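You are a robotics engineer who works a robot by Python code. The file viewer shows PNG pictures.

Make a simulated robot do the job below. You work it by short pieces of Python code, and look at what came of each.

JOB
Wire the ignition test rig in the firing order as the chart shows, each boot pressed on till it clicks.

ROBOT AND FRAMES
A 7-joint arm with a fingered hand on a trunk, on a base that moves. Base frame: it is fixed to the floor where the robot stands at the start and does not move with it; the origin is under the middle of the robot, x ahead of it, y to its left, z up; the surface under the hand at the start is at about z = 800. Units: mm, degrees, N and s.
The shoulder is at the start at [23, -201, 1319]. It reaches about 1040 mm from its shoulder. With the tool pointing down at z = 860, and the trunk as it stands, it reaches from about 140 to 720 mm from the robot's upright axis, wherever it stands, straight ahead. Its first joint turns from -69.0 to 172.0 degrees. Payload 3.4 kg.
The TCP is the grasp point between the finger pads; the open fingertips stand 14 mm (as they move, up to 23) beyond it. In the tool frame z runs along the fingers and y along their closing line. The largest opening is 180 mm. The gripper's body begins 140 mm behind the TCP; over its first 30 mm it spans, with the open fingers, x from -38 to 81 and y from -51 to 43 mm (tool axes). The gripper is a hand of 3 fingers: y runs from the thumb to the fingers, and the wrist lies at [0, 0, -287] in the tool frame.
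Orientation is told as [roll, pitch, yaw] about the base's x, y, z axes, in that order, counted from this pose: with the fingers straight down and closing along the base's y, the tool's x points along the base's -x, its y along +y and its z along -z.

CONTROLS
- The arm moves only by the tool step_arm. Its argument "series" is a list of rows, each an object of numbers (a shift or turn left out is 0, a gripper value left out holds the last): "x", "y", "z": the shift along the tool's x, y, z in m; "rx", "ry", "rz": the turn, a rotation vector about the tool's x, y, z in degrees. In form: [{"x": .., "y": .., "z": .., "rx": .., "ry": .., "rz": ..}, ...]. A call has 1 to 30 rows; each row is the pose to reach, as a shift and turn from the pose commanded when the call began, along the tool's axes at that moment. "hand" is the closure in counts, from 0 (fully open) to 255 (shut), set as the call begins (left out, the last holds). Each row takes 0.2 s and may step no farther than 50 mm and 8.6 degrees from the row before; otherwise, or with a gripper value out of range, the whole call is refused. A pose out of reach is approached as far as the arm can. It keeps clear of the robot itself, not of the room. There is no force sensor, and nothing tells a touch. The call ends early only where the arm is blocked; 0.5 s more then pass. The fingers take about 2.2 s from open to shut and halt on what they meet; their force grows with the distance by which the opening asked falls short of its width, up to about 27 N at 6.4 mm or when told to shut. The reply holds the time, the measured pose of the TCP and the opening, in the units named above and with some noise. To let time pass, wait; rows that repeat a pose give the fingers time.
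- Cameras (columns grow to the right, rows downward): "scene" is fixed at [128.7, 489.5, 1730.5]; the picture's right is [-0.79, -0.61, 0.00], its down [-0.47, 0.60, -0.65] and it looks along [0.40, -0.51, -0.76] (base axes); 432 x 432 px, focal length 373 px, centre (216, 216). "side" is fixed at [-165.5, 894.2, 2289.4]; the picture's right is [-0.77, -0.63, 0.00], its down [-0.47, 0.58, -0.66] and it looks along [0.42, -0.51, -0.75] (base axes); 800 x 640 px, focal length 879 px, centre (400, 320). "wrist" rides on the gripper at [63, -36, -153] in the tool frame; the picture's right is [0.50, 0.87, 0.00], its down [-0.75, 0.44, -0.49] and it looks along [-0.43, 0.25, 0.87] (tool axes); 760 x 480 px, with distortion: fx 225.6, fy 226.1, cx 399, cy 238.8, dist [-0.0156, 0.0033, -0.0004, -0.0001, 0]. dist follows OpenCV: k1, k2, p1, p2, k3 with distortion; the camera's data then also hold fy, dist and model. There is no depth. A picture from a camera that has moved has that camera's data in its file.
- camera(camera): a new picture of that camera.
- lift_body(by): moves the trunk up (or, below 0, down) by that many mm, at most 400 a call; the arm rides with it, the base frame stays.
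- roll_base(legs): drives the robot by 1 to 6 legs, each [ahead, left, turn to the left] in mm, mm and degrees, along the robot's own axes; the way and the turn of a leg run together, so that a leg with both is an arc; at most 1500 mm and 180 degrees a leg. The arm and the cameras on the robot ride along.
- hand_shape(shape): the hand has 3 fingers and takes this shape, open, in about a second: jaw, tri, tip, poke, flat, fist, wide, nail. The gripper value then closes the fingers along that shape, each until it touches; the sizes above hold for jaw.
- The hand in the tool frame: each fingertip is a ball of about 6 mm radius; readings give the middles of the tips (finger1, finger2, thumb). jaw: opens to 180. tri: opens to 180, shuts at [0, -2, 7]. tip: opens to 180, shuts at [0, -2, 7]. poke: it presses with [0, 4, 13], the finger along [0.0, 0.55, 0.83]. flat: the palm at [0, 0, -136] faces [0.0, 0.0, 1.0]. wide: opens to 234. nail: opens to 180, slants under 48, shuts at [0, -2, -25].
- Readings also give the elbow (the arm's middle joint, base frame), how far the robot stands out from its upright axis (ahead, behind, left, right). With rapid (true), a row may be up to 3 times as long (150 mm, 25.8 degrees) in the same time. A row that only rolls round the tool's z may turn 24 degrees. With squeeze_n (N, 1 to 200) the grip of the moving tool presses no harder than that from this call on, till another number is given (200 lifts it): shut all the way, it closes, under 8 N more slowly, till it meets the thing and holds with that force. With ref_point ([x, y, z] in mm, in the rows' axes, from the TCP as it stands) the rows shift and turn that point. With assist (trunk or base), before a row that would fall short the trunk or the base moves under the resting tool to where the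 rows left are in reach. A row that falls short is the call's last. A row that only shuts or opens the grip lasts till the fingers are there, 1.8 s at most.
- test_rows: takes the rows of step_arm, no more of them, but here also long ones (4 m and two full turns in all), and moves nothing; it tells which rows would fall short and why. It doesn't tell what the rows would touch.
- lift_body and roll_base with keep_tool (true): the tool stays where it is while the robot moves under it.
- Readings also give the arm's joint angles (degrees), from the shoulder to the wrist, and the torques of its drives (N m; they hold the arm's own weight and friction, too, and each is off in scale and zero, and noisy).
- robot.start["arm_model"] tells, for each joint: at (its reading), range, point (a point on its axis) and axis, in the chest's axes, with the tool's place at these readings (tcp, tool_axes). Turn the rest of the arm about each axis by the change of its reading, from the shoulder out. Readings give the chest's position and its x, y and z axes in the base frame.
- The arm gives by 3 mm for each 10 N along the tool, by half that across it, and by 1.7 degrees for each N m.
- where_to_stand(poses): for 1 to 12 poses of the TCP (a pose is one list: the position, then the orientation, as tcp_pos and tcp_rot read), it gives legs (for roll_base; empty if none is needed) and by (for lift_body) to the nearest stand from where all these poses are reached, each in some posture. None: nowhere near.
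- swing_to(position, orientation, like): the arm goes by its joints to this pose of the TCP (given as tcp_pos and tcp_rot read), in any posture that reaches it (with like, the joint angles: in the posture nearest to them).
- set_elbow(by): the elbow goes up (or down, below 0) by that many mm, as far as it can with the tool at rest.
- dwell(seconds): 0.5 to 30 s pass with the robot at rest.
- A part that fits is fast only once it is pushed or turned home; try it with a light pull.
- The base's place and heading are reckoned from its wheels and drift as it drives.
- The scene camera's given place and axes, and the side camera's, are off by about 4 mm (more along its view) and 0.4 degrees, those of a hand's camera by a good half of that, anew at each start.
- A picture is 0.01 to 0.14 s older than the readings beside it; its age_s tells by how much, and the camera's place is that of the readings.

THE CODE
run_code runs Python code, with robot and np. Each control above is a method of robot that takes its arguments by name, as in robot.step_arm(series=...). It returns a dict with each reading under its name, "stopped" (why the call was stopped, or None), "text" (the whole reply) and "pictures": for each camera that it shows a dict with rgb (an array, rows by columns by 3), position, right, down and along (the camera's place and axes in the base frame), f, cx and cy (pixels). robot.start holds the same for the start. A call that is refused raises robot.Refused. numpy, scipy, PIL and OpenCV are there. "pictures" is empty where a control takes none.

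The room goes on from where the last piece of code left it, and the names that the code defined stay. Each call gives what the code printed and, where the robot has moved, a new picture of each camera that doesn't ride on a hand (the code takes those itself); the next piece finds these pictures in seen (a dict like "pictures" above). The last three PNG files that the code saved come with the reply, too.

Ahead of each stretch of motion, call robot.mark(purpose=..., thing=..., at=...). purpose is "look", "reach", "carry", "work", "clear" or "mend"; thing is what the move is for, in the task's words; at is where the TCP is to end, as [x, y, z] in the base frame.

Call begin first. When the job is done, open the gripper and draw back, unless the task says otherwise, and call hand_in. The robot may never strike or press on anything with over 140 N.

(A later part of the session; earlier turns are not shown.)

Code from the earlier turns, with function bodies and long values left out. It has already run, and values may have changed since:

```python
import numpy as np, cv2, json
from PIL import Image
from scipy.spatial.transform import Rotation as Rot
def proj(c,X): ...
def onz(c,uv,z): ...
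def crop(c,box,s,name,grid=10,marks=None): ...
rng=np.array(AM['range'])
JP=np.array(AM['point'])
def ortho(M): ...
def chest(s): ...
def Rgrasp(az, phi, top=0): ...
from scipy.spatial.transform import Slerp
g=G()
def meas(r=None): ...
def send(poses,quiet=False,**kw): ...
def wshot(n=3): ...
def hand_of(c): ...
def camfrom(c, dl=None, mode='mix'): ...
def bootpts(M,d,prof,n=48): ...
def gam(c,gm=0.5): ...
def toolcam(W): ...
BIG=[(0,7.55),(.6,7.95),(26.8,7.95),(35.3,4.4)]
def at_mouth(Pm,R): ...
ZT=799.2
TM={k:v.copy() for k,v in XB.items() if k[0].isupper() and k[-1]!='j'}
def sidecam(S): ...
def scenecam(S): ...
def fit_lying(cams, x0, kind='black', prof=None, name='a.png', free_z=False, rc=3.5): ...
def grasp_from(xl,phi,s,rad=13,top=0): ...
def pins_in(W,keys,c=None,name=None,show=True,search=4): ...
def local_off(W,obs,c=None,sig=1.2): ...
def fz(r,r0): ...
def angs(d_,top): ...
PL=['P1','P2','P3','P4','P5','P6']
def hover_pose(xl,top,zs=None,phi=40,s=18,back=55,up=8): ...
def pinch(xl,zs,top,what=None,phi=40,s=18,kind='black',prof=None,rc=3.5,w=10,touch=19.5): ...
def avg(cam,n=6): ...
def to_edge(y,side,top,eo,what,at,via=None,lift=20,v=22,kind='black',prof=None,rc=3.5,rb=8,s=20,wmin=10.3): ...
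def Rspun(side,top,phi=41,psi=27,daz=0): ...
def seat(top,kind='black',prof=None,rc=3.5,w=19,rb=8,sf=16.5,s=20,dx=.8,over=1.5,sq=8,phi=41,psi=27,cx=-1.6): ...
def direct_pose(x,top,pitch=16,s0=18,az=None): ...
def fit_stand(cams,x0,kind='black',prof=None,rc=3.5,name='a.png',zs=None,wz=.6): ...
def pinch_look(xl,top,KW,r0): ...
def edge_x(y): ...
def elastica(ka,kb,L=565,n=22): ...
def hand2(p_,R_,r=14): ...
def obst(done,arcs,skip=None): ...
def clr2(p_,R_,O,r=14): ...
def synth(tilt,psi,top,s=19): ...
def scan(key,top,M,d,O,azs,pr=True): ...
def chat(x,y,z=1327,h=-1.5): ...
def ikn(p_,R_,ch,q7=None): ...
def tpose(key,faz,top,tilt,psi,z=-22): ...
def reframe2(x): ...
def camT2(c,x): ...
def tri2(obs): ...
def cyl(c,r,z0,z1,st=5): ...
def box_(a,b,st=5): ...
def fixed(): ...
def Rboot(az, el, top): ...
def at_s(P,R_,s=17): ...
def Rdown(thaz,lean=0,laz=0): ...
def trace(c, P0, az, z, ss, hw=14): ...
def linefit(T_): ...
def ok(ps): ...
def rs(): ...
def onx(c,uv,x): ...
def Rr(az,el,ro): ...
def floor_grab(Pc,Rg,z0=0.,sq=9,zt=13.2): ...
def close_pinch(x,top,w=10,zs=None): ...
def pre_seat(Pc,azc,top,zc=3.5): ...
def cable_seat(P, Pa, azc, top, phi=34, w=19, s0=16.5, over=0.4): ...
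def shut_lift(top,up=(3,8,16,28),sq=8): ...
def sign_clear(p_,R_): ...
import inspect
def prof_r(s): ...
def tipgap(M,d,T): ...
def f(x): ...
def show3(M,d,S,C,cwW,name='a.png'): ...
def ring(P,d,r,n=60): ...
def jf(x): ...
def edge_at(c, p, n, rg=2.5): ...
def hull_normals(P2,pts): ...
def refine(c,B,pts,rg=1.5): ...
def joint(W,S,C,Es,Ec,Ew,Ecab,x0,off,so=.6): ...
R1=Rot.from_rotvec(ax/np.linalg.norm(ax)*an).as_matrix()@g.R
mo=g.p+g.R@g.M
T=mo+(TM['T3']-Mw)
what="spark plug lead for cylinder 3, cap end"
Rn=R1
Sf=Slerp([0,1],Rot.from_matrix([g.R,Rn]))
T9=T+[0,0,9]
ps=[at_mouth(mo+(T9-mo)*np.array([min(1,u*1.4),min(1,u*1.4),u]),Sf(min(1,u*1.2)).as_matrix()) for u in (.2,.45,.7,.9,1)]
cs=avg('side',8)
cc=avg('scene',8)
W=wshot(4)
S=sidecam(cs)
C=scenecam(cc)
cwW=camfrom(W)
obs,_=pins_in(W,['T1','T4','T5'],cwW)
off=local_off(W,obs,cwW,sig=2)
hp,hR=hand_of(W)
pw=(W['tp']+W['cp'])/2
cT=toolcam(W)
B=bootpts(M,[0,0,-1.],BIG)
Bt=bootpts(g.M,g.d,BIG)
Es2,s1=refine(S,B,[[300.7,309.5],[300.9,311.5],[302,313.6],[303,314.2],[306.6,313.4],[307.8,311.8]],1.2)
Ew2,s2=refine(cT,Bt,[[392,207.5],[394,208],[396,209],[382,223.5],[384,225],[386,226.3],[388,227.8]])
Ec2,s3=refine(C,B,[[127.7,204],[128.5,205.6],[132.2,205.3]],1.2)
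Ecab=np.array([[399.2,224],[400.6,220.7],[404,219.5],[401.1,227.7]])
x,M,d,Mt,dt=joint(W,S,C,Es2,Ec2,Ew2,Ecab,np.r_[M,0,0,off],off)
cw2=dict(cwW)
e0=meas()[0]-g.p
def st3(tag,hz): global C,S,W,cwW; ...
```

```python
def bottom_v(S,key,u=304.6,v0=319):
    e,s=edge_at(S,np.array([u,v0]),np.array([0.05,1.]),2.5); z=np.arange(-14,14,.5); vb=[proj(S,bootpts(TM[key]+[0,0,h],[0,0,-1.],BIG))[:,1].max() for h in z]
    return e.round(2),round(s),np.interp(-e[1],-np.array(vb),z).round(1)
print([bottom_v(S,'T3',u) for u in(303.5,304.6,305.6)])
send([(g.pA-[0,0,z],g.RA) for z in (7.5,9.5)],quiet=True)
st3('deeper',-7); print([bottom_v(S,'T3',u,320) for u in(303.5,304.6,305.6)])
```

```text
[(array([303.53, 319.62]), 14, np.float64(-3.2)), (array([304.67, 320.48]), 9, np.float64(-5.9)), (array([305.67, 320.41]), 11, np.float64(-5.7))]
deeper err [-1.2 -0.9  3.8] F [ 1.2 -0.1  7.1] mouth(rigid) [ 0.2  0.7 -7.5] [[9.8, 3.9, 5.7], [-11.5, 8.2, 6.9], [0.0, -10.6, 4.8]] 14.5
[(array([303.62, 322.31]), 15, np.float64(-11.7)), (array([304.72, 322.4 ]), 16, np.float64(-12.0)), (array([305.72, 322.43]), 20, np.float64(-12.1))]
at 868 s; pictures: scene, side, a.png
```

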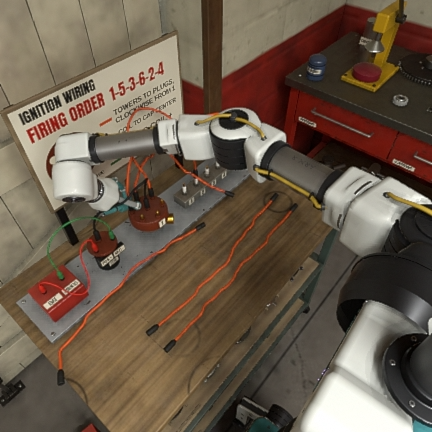

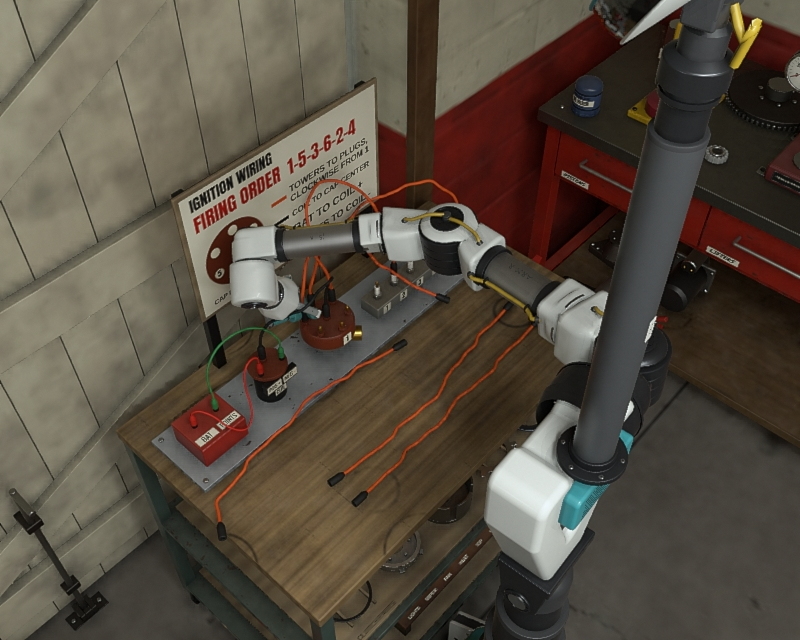

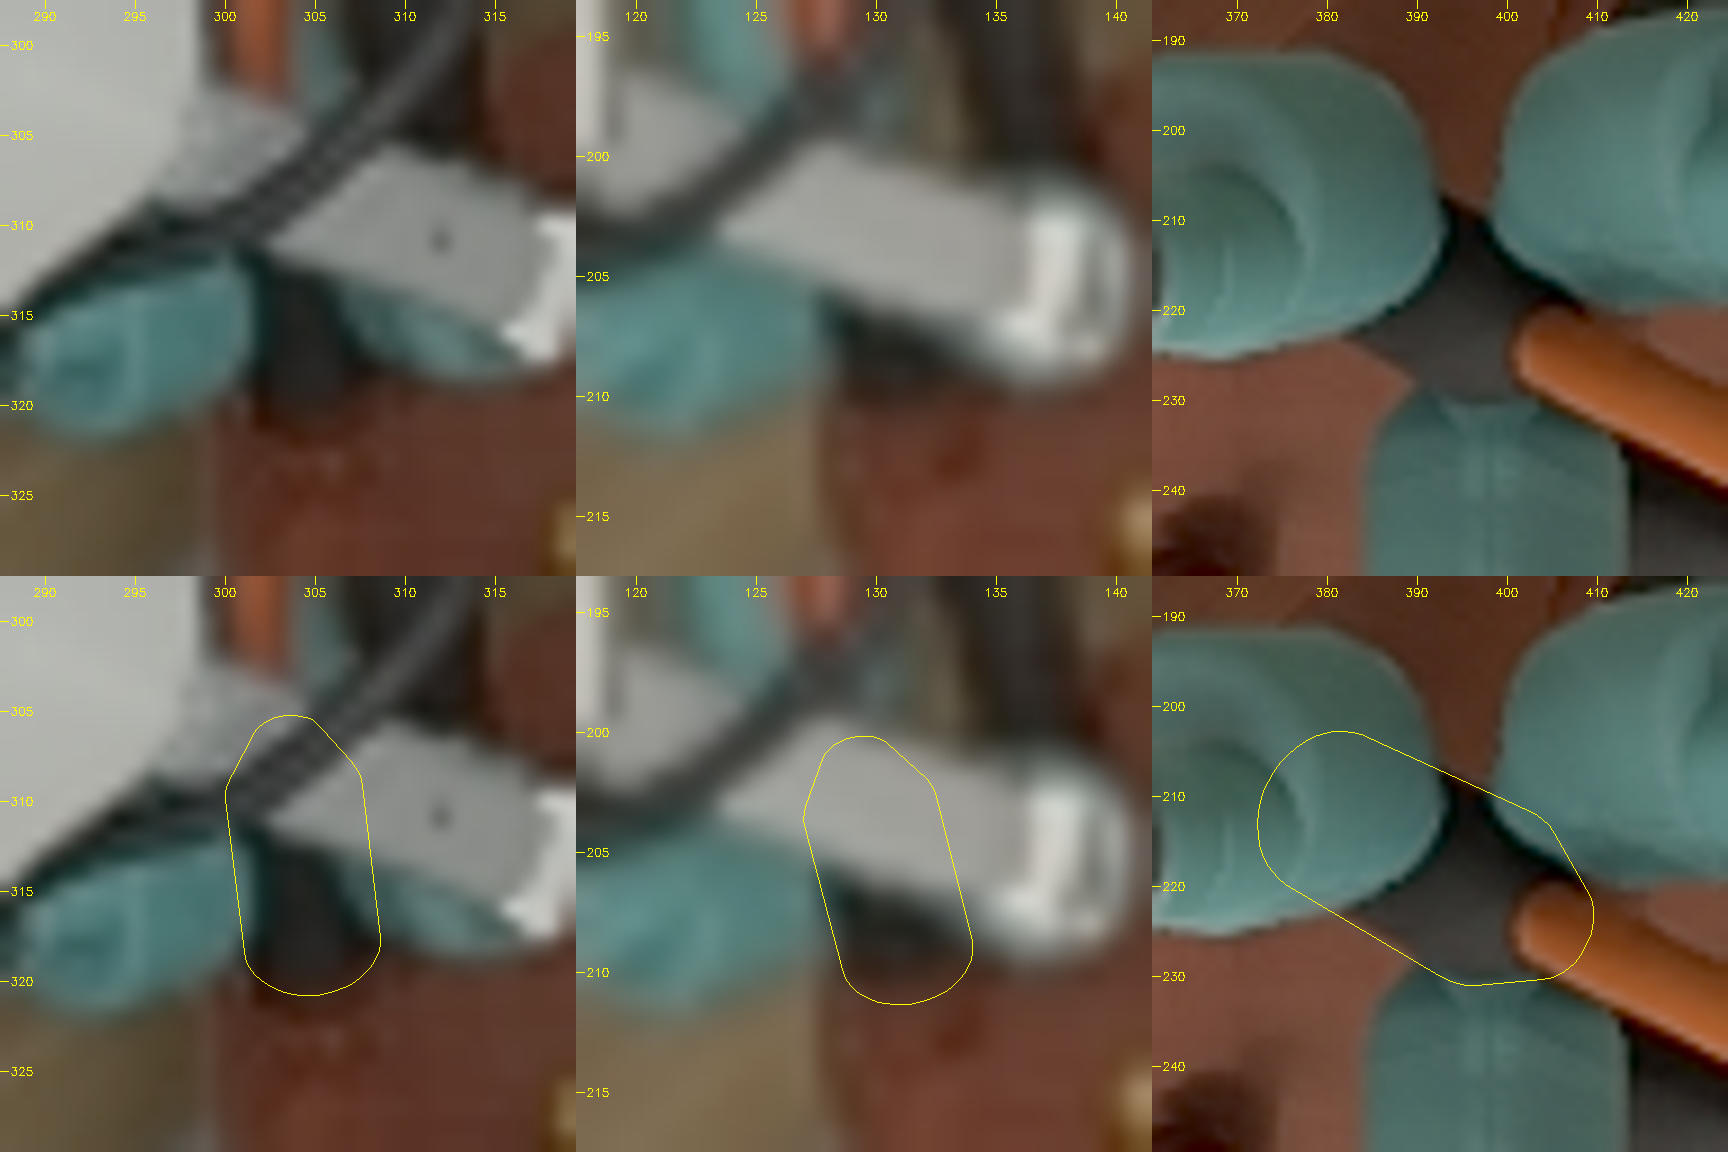

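```python
send([(g.pA-[0,0,z],g.RA) for z in (12.5,15.5,18.5,21)],hand=255,squeeze_n=12,quiet=True)
st3('home',-11.3); print([bottom_v(S,'T3',u,321) for u in(303.5,304.6,305.6)])
```

```text
home err [-1.7  1.4  8. ] F [ 0.6 -0.1 12.2] mouth(rigid) [ -0.3   3.  -14.8] [[9.9, 2.6, 6.9], [-9.9, 10.9, 6.6], [-0.4, -6.2, 4.2]] 14.2
[(array([303.57, 322.31]), 17, np.float64(-11.7)), (array([304.67, 322.41]), 18, np.float64(-12.0)), (array([305.66, 322.26]), 19, np.float64(-11.5))]
at 869 s; pictures: scene, side, a.png
```

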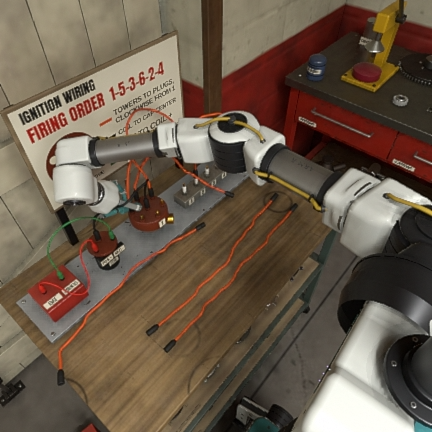

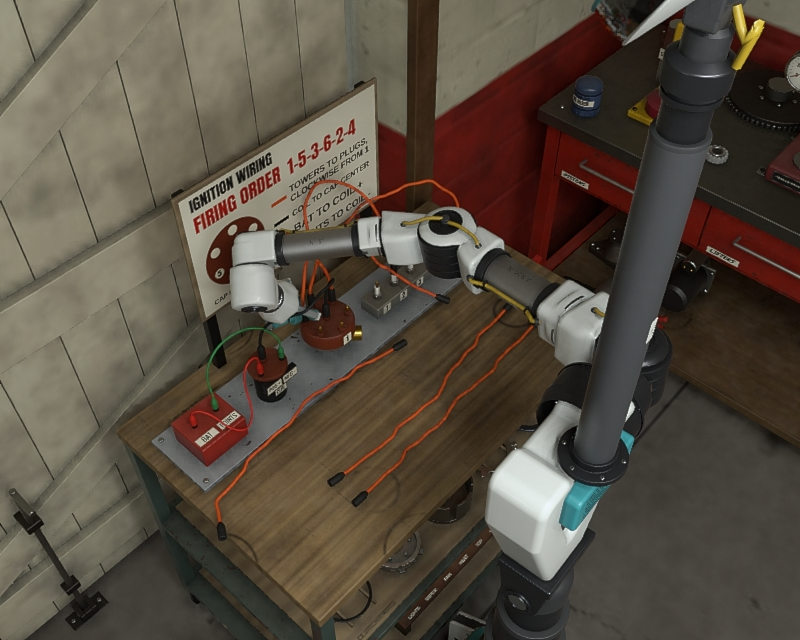

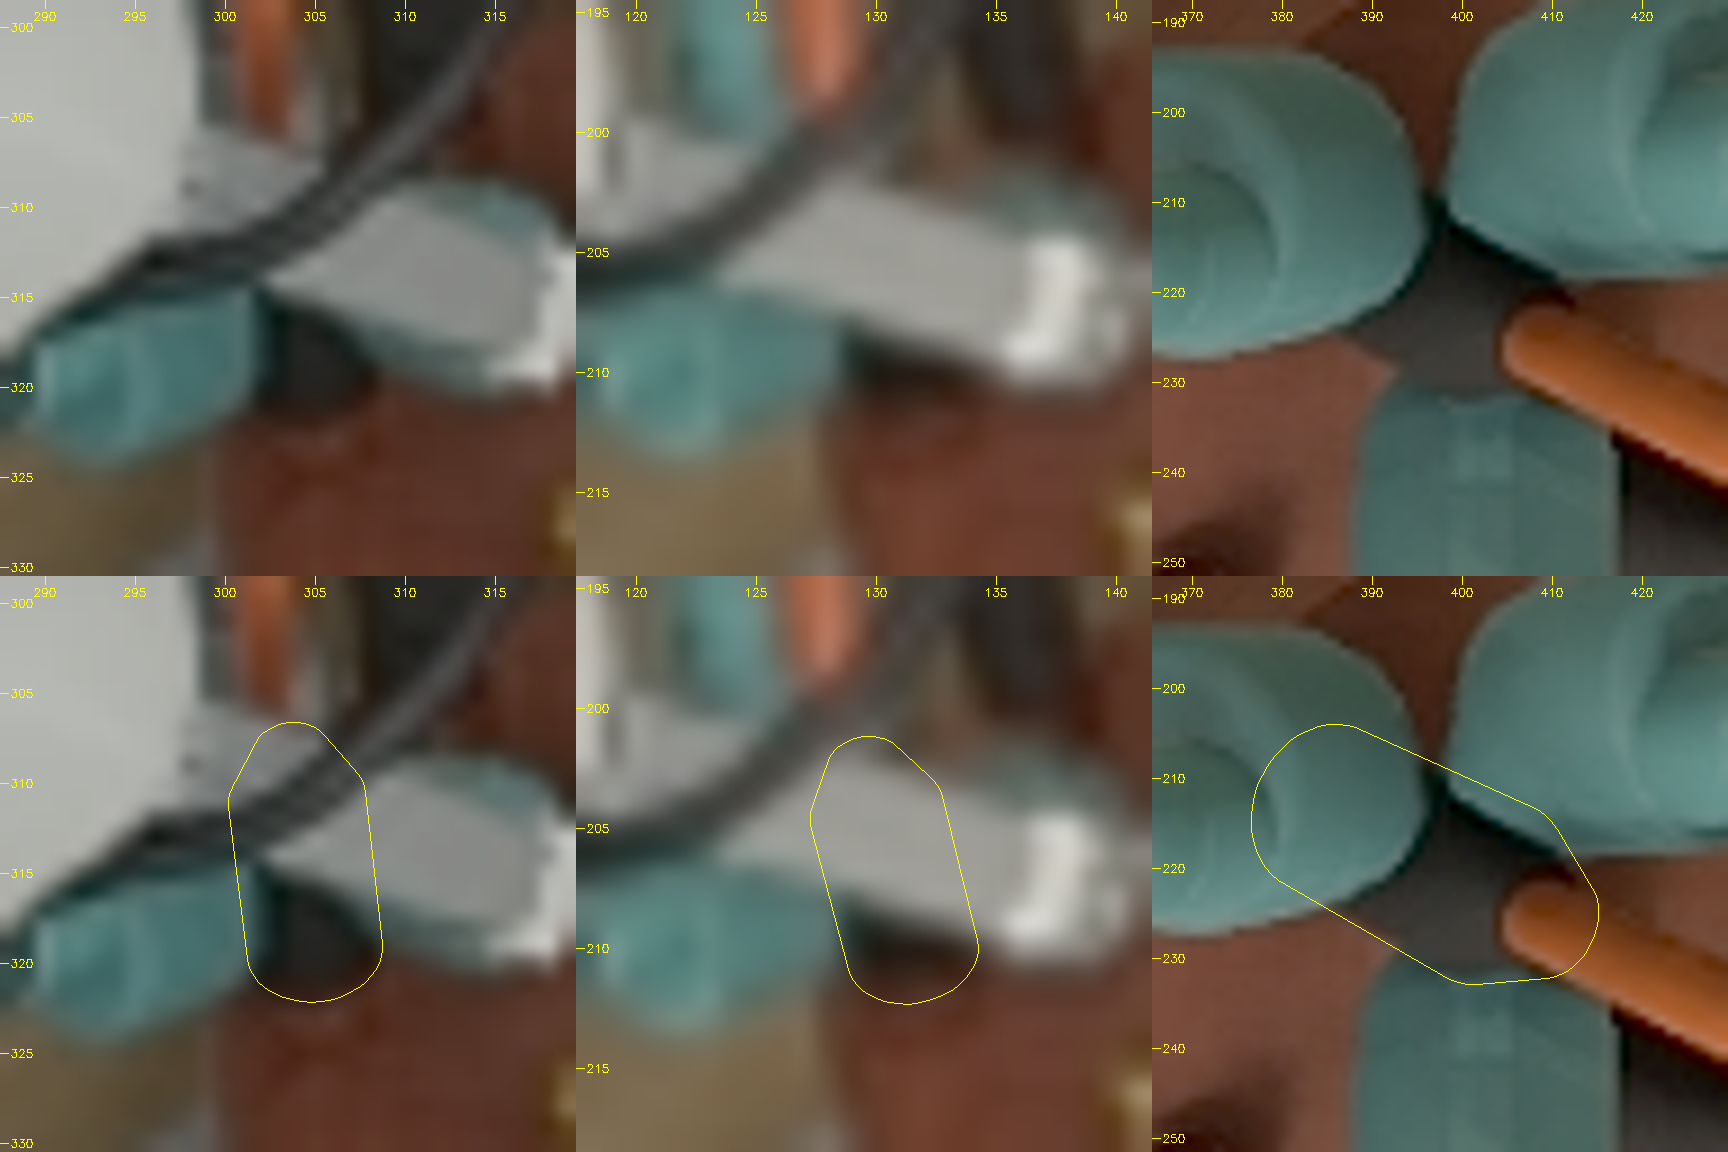

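```python
g.n0=13.
send([(g.pA-[0,0,z],g.RA) for z in (17,12,7)],quiet=True)
st3('pull',-11.3); print([bottom_v(S,'T3',u,321) for u in(303.5,304.6,305.6)])
```

```text
pull err [-1.6 -1.9 -3.3] F [-1.7 -0.2 -8.8] mouth(rigid) [ -0.4  -0.3 -12.1] [[8.8, 0.5, 7.5], [-11.0, 7.6, 8.2], [-0.3, -10.0, 6.1]] 12.0
[(array([303.56, 322.3 ]), 18, np.float64(-11.7)), (array([304.67, 322.4 ]), 21, np.float64(-12.0)), (array([305.67, 322.31]), 22, np.float64(-11.7))]
at 870 s; pictures: scene, side, a.png
```

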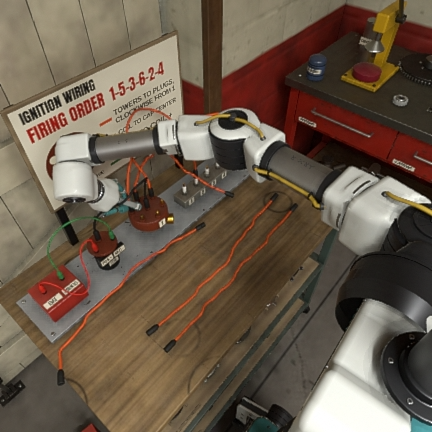

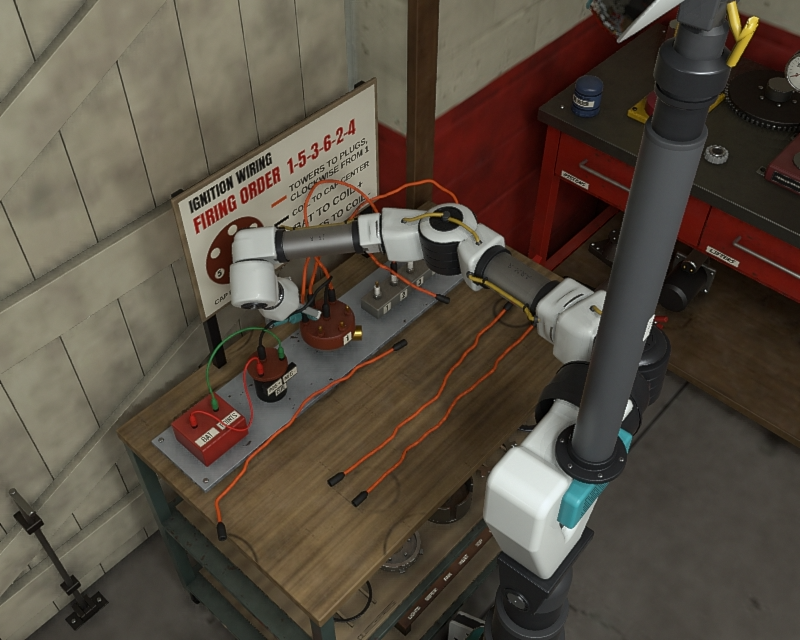

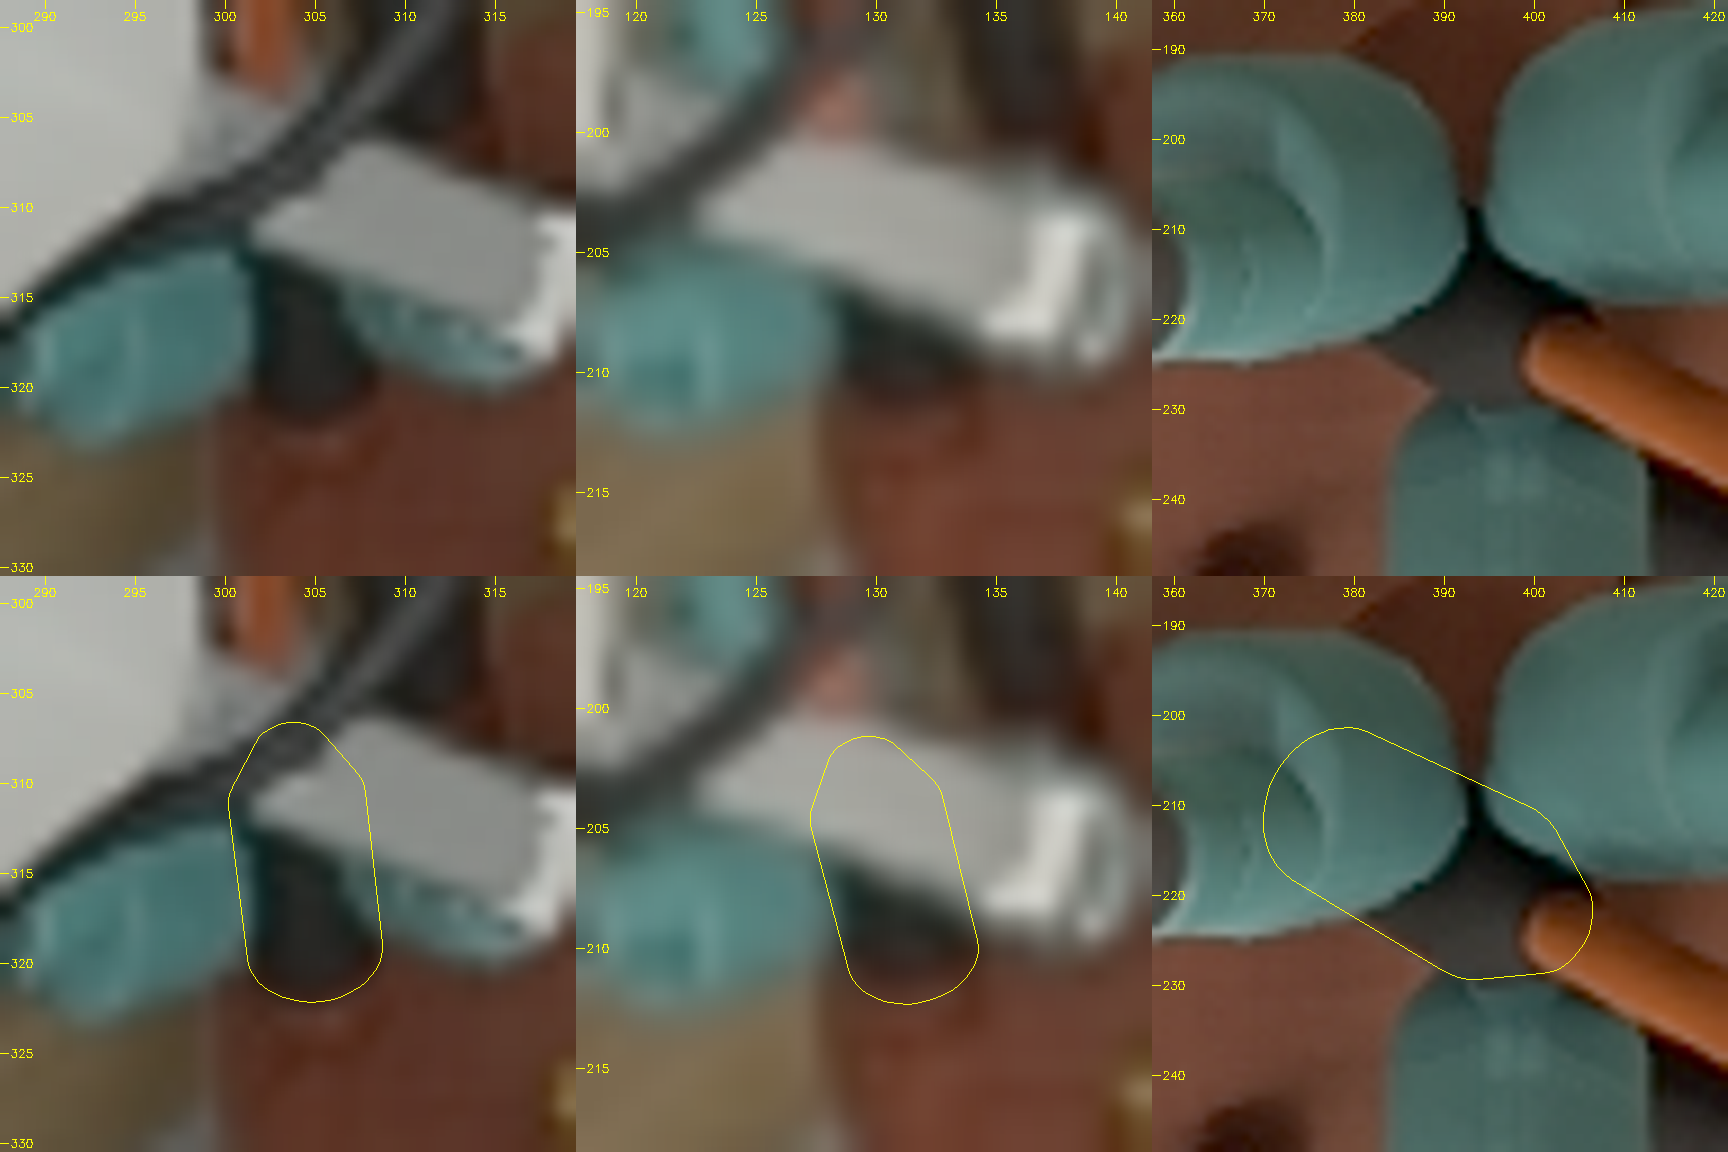

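```python
g.done=set(g.done)|{'T3'} if isinstance(g.done,set) else list(g.done)+['T3']; print(g.done)
S=sidecam(avg('side',8)); C=scenecam(avg('scene',8))
a=crop(gam(S,.8),(290,165,480,345),5,None,grid=10,marks=proj(S,[TM[k] for k in PL]))
b=crop(gam(C,.8),(120,90,255,225),7,None,grid=10,marks=proj(C,[TM[k] for k in PL]))
Image.fromarray(a).save('a.png'); Image.fromarray(b).save('b.png')
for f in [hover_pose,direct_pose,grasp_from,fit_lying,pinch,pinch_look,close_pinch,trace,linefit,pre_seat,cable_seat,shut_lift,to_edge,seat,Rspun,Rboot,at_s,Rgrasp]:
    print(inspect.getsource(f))
```

```text
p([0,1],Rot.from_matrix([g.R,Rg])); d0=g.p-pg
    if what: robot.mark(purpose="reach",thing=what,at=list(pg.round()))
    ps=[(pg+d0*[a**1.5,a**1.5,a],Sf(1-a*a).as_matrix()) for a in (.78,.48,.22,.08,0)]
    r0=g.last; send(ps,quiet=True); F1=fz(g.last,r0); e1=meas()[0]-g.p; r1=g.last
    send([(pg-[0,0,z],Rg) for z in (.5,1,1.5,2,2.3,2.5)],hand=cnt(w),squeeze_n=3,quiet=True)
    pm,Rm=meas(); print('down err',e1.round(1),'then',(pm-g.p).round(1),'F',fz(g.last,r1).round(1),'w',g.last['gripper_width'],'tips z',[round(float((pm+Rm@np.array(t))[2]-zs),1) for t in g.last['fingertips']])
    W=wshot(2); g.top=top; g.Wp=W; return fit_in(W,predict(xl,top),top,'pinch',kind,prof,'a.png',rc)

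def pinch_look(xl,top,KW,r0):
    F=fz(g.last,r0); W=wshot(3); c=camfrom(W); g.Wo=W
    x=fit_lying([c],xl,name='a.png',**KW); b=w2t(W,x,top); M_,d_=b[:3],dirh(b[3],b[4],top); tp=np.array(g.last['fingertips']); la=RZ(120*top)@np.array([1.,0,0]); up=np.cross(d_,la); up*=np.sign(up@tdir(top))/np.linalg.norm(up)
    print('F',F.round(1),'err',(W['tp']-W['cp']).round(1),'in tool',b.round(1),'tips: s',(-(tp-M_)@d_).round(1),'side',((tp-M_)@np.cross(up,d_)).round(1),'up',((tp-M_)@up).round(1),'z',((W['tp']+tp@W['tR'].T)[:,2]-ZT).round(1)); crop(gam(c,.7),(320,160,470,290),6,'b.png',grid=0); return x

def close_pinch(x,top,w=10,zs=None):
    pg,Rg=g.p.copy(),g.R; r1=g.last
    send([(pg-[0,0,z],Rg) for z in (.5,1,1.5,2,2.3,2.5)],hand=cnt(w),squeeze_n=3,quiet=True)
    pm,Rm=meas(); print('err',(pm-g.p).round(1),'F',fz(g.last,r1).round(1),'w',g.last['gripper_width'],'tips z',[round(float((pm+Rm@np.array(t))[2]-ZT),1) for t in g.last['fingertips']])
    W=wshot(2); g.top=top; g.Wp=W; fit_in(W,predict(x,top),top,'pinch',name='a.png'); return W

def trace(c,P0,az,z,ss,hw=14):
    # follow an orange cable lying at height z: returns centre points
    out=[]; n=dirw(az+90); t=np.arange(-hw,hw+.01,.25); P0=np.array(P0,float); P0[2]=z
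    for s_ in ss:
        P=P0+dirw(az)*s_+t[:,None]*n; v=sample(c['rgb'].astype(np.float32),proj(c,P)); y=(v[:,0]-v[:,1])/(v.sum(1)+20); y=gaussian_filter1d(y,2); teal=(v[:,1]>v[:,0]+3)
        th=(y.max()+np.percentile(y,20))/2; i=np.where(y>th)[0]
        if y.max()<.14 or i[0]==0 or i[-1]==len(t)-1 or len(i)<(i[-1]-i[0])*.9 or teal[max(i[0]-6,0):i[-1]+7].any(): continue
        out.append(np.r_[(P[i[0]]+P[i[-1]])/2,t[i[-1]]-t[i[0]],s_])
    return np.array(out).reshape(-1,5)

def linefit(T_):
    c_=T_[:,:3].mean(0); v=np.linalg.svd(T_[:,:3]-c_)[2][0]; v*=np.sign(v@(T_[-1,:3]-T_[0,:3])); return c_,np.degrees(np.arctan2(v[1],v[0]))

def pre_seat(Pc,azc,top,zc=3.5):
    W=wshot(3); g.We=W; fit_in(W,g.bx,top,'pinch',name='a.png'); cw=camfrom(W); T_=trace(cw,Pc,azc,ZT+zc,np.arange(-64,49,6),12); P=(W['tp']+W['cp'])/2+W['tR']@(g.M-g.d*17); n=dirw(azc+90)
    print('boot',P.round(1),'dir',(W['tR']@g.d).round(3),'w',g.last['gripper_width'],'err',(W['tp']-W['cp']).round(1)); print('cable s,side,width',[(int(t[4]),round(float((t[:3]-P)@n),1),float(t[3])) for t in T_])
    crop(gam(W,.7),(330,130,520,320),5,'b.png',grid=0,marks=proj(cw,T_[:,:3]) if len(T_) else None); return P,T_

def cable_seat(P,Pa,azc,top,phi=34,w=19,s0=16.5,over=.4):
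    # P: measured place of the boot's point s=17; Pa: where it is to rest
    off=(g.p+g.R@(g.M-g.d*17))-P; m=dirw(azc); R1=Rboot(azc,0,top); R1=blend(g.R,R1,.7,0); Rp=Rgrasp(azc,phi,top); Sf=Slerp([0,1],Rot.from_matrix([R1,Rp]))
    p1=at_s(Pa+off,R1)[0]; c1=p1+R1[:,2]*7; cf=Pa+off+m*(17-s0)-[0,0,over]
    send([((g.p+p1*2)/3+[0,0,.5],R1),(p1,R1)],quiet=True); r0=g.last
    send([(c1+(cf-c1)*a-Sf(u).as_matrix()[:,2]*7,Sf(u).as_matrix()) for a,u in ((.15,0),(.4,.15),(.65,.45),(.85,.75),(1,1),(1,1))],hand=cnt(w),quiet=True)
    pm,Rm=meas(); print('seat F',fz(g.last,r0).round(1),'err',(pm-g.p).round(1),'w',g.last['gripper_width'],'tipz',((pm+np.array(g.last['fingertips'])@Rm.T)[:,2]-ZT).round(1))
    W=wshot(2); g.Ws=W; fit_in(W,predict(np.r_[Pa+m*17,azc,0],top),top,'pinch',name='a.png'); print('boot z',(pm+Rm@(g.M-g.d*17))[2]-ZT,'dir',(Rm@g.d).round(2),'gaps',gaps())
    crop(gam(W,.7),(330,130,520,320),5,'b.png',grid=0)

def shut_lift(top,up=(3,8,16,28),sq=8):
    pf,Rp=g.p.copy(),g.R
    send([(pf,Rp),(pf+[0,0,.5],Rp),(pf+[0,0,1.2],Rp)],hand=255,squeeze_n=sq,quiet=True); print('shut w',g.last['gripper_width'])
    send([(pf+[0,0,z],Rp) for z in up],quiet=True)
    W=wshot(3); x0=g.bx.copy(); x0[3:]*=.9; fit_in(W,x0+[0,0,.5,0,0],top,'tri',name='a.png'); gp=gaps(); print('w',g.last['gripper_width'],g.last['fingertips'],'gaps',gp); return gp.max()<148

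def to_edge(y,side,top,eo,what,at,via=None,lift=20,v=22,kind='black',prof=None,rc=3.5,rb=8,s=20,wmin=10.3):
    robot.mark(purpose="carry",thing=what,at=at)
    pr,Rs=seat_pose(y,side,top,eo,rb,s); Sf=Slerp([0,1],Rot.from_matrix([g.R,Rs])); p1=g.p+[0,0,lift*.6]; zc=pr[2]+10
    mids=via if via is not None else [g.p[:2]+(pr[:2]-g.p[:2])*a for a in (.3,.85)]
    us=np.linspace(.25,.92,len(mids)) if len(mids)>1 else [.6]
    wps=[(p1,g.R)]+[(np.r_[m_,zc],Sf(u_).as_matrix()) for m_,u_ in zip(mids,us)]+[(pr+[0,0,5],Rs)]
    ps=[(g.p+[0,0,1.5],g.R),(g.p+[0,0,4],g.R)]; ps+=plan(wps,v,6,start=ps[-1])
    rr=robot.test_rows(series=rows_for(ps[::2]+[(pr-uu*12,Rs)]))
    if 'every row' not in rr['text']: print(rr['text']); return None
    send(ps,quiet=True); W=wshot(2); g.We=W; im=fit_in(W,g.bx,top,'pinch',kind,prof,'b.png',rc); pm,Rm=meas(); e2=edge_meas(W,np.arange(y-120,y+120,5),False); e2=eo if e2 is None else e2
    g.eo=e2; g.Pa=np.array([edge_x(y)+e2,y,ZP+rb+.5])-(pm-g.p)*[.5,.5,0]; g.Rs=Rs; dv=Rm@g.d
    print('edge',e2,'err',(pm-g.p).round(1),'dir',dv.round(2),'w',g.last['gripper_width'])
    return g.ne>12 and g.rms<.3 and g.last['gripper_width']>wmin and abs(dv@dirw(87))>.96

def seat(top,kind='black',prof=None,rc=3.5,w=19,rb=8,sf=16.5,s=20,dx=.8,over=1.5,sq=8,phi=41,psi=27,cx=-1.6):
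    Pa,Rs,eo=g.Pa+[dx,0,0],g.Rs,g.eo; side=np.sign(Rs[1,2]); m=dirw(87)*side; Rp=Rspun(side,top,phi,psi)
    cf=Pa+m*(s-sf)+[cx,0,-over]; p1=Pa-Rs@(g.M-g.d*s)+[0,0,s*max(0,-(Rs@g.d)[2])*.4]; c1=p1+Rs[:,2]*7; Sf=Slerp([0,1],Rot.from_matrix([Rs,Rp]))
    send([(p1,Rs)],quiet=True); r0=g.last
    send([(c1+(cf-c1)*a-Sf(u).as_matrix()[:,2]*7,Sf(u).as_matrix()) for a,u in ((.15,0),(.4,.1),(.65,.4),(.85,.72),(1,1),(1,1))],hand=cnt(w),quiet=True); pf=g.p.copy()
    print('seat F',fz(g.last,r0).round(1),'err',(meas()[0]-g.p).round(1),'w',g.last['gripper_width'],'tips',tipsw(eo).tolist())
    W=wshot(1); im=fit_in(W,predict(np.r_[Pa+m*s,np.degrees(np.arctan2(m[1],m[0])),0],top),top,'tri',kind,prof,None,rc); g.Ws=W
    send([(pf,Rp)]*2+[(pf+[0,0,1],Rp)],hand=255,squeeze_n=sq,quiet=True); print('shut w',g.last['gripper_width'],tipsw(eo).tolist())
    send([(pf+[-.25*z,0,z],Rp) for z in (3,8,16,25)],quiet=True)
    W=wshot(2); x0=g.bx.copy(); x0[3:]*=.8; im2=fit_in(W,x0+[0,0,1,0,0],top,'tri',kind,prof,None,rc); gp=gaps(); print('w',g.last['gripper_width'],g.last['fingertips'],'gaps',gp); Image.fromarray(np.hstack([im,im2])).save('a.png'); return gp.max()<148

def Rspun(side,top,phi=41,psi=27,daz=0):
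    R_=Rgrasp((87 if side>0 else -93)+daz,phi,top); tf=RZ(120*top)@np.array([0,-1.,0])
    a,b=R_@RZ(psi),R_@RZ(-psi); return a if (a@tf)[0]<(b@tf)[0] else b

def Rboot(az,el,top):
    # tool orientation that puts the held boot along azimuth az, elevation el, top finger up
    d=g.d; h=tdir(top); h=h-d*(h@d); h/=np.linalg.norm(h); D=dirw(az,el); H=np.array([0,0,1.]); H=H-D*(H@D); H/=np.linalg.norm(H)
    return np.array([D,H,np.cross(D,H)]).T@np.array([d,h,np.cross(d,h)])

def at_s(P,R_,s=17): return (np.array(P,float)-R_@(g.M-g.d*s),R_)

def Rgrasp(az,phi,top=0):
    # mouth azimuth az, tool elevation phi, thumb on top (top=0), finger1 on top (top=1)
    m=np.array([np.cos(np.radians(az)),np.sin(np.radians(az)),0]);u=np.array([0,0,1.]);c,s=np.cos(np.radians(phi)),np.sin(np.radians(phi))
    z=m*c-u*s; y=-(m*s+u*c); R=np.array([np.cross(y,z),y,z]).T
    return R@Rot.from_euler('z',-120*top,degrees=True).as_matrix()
at 870 s; pictures: a.png, b.png
```

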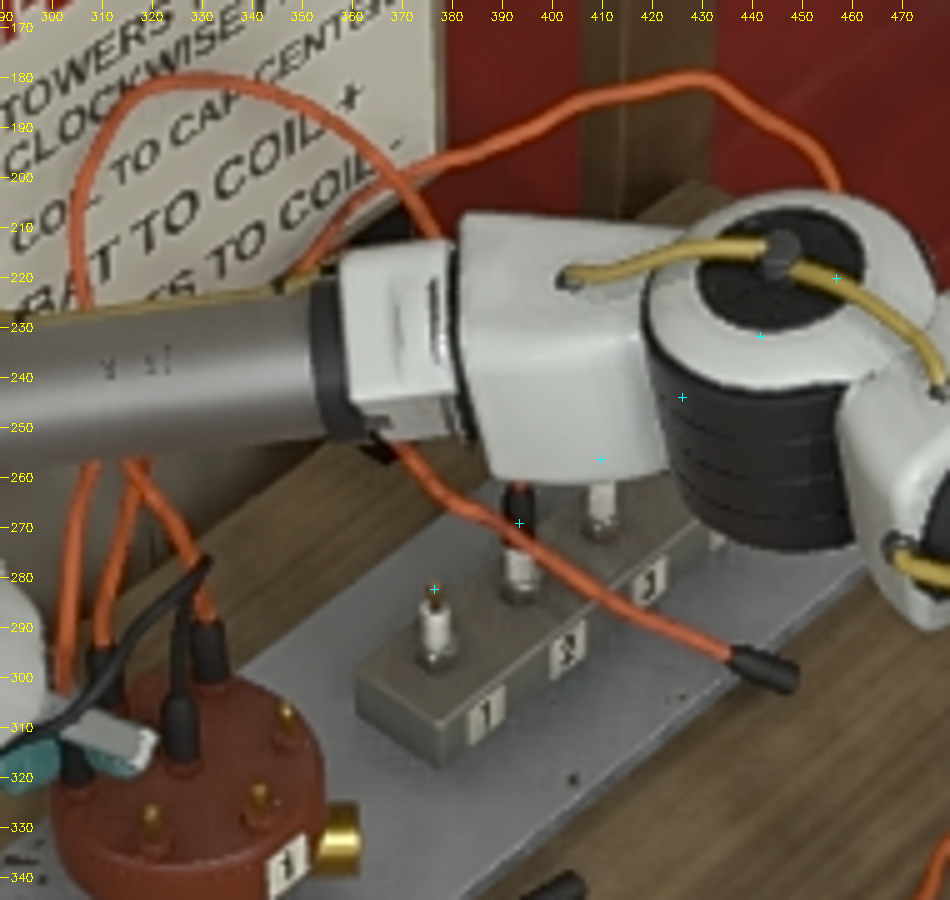

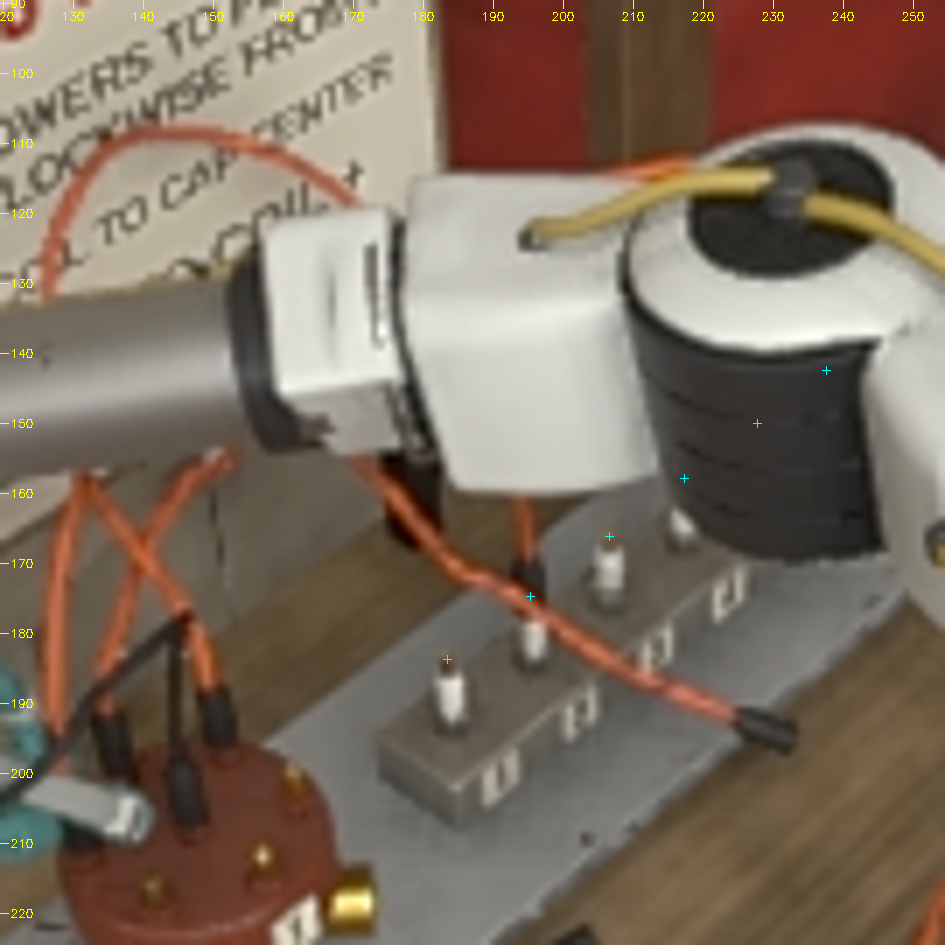

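```python
a=crop(gam(S,.8),(415,275,465,320),18,None,grid=5)
b=crop(gam(C,.8),(210,178,240,205),30,None,grid=5)
Image.fromarray(np.hstack([a,b])).save('a.png')
print(tri2([(S,[435.8,295.8]),(C,[224.5,192])]),tri2([(S,[447,300.5]),(C,[231.5,195])]))
for z in(ZT+8,830,860,890): print(z,onz(S,[435.8,295.8],z).round(),onz(S,[447,300.5],z).round(),onz(C,[224.5,192],z).round())
print(edge_x(-250))
```

```text
(array([ 573.8, -212.4,  903.3]), np.float64(0.1)) (array([ 580.8, -270.7,  834.3]), np.float64(0.5))
807.2 [ 622. -290.  807.] [ 593. -292.  807.] [ 624. -292.  807.]
830 [ 611. -271.  830.] [ 582. -274.  830.] [ 612. -273.  830.]
860 [ 596. -247.  860.] [ 567. -250.  860.] [ 597. -248.  860.]
890 [ 580. -223.  890.] [ 553. -226.  890.] [ 581. -223.  890.]
619.2716280768188
at 870 s; pictures: a.png
```

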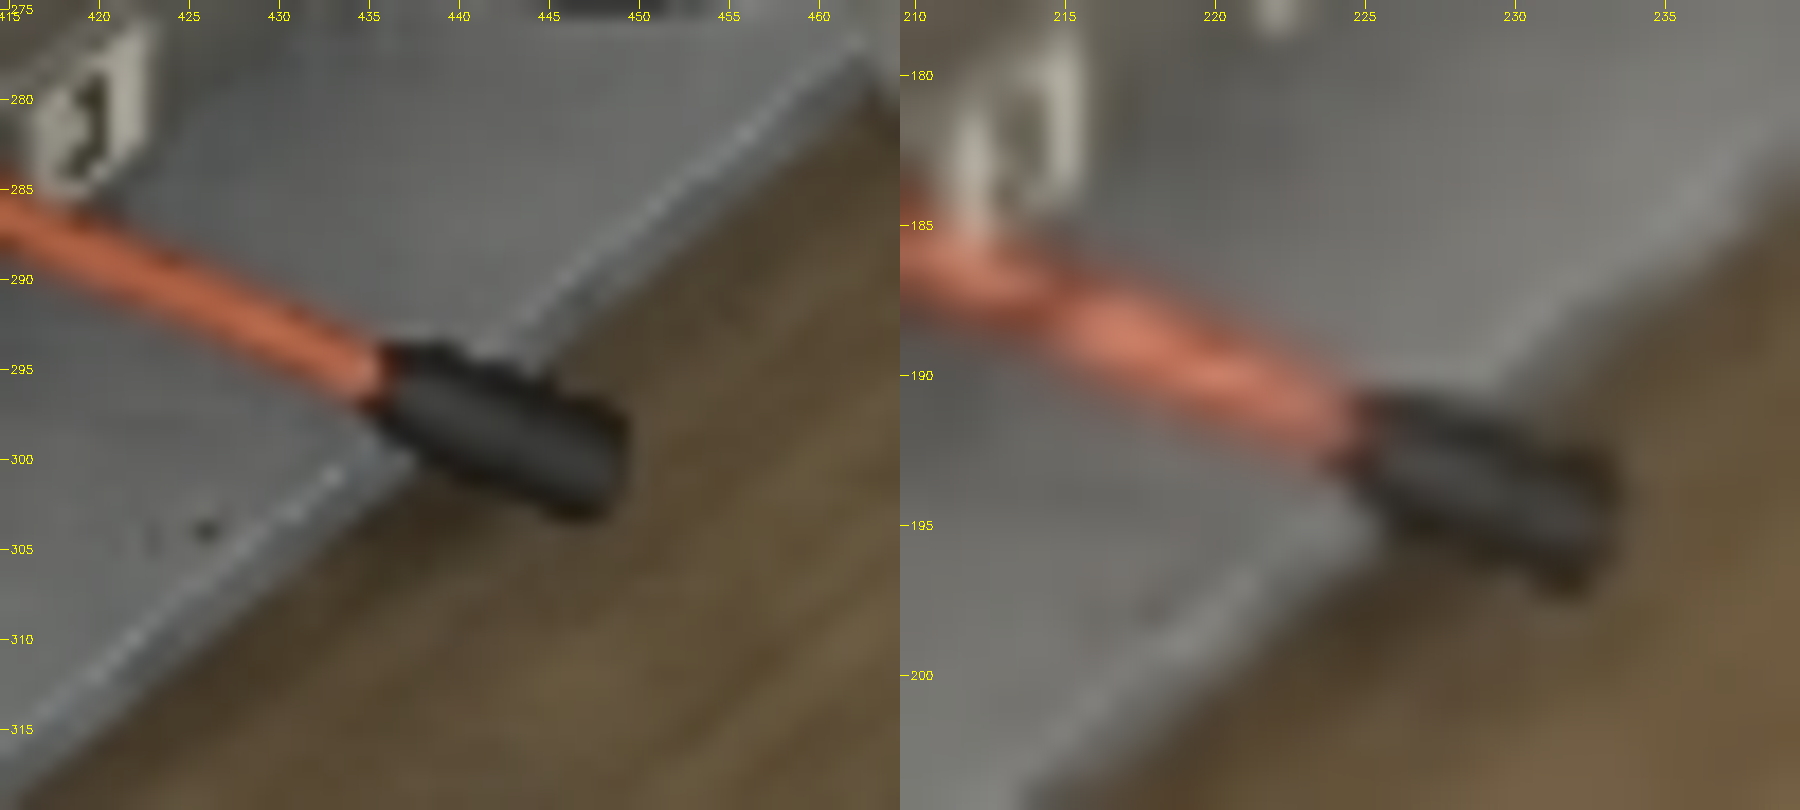

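```python
xs=fit_stand([S,C],np.array([593,-292,ZT+6,-131,-40.]),name='a.png')
ch=chest(g.last); print(rng.T, ch[0])
Ms,ds=g.M.copy(),g.d.copy()
for top in(0,1,2):
    p_,R_=direct_pose(xs,top,28); print('top',top,'grasp',ikn(p_,R_,ch))
    for faz in range(0,360,30):
        R_=Rgrasp(faz+180,90-28,top); p_=TM['P3']+[0,0,7]-R_[:,2]*7; wr=p_-287*R_[:,2]
        print('  ',faz,ikn(p_,R_,ch),round(np.linalg.norm(wr-(ch[0]+ch[1]@JP[1]))),end=';')
    print()
```

```text
mouth [ 592.  -294.3  805.8] az,el [-139.   -33.6] tail [ 614.2 -275.   825.4] [27, 18]
[[ -66.  -23. -147.    2. -164. -115. -172.]
 [ 170.  147.  147.  144.  164.  115.  172.]] [  64.5  253.9 1302.3]
top 0 grasp ([73, 34, -90, 26, -110, 91, 130], np.float64(0.0))
   0 ([79, 27, -25, 7, -162, 99, 151], np.float64(82.1)) 857;   30 ([79, 24, -36, 7, -162, 94, 126], np.float64(50.4)) 814;   60 ([79, 21, -42, 7, -162, 88, 101], np.float64(4.5)) 750;   90 ([81, 42, -90, 48, -119, 82, 97], np.float64(0.0)) 681;   120 ([80, 55, -90, 67, -120, 70, 76], np.float64(0.0)) 624;   150 ([78, 64, -90, 72, -111, 55, 43], np.float64(0.0)) 601;   180 ([74, 68, -90, 66, -86, 45, -7], np.float64(0.0)) 622;   210 ([72, 63, -90, 49, -60, 55, -60], np.float64(0.0)) 677;   240 ([74, 42, -119, 6, -23, 82, -108], np.float64(1.9)) 747;   270 ([79, 41, -145, 8, -7, 87, -133], np.float64(47.5)) 811;   300 ([81, 37, -145, 6, -18, 92, -158], np.float64(80.8)) 855;   330 ([83, 32, -145, 5, -32, 95, 177], np.float64(93.6)) 871;
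top 1 grasp ([73, 35, -90, 26, -110, 91, 10], np.float64(0.0))
   0 ([79, 27, -25, 7, -162, 99, 31], np.float64(82.1)) 857;   30 ([79, 24, -36, 7, -162, 94, 6], np.float64(50.4)) 814;   60 ([79, 21, -42, 7, -162, 88, -19], np.float64(4.5)) 750;   90 ([81, 42, -90, 48, -119, 82, -23], np.float64(0.0)) 681;   120 ([80, 55, -90, 67, -120, 70, -44], np.float64(0.0)) 624;   150 ([78, 64, -90, 72, -111, 55, -77], np.float64(0.0)) 601;   180 ([74, 68, -90, 66, -86, 45, -127], np.float64(0.0)) 622;   210 ([72, 63, -90, 49, -60, 55, -180], np.float64(0.0)) 677;   240 ([74, 42, -120, 6, -22, 82, 132], np.float64(1.9)) 747;   270 ([79, 41, -145, 8, -7, 87, 107], np.float64(47.5)) 811;   300 ([81, 37, -145, 6, -18, 92, 82], np.float64(80.8)) 855;   330 ([83, 32, -145, 5, -32, 95, 57], np.float64(93.6)) 871;
top 2 grasp ([73, 35, -90, 26, -110, 91, -110], np.float64(0.0))
   0 ([79, 27, -25, 7, -162, 99, -89], np.float64(82.0)) 857;   30 ([79, 24, -36, 7, -162, 94, -114], np.float64(50.4)) 814;   60 ([79, 21, -42, 7, -162, 88, -139], np.float64(4.5)) 750;   90 ([81, 42, -90, 48, -119, 82, -143], np.float64(0.0)) 681;   120 ([80, 55, -90, 67, -120, 70, -164], np.float64(0.0)) 624;   150 ([78, 64, -90, 72, -111, 55, 163], np.float64(0.0)) 601;   180 ([74, 68, -90, 66, -86, 45, 113], np.float64(0.0)) 622;   210 ([72, 63, -90, 49, -60, 55, 60], np.float64(0.0)) 677;   240 ([74, 42, -119, 6, -23, 82, 12], np.float64(1.9)) 747;   270 ([79, 41, -145, 8, -7, 87, -13], np.float64(47.5)) 811;   300 ([81, 37, -145, 6, -18, 92, -38], np.float64(80.8)) 855;   330 ([83, 32, -145, 5, -32, 95, -63], np.float64(93.5)) 871;
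at 870 s; pictures: a.png
```

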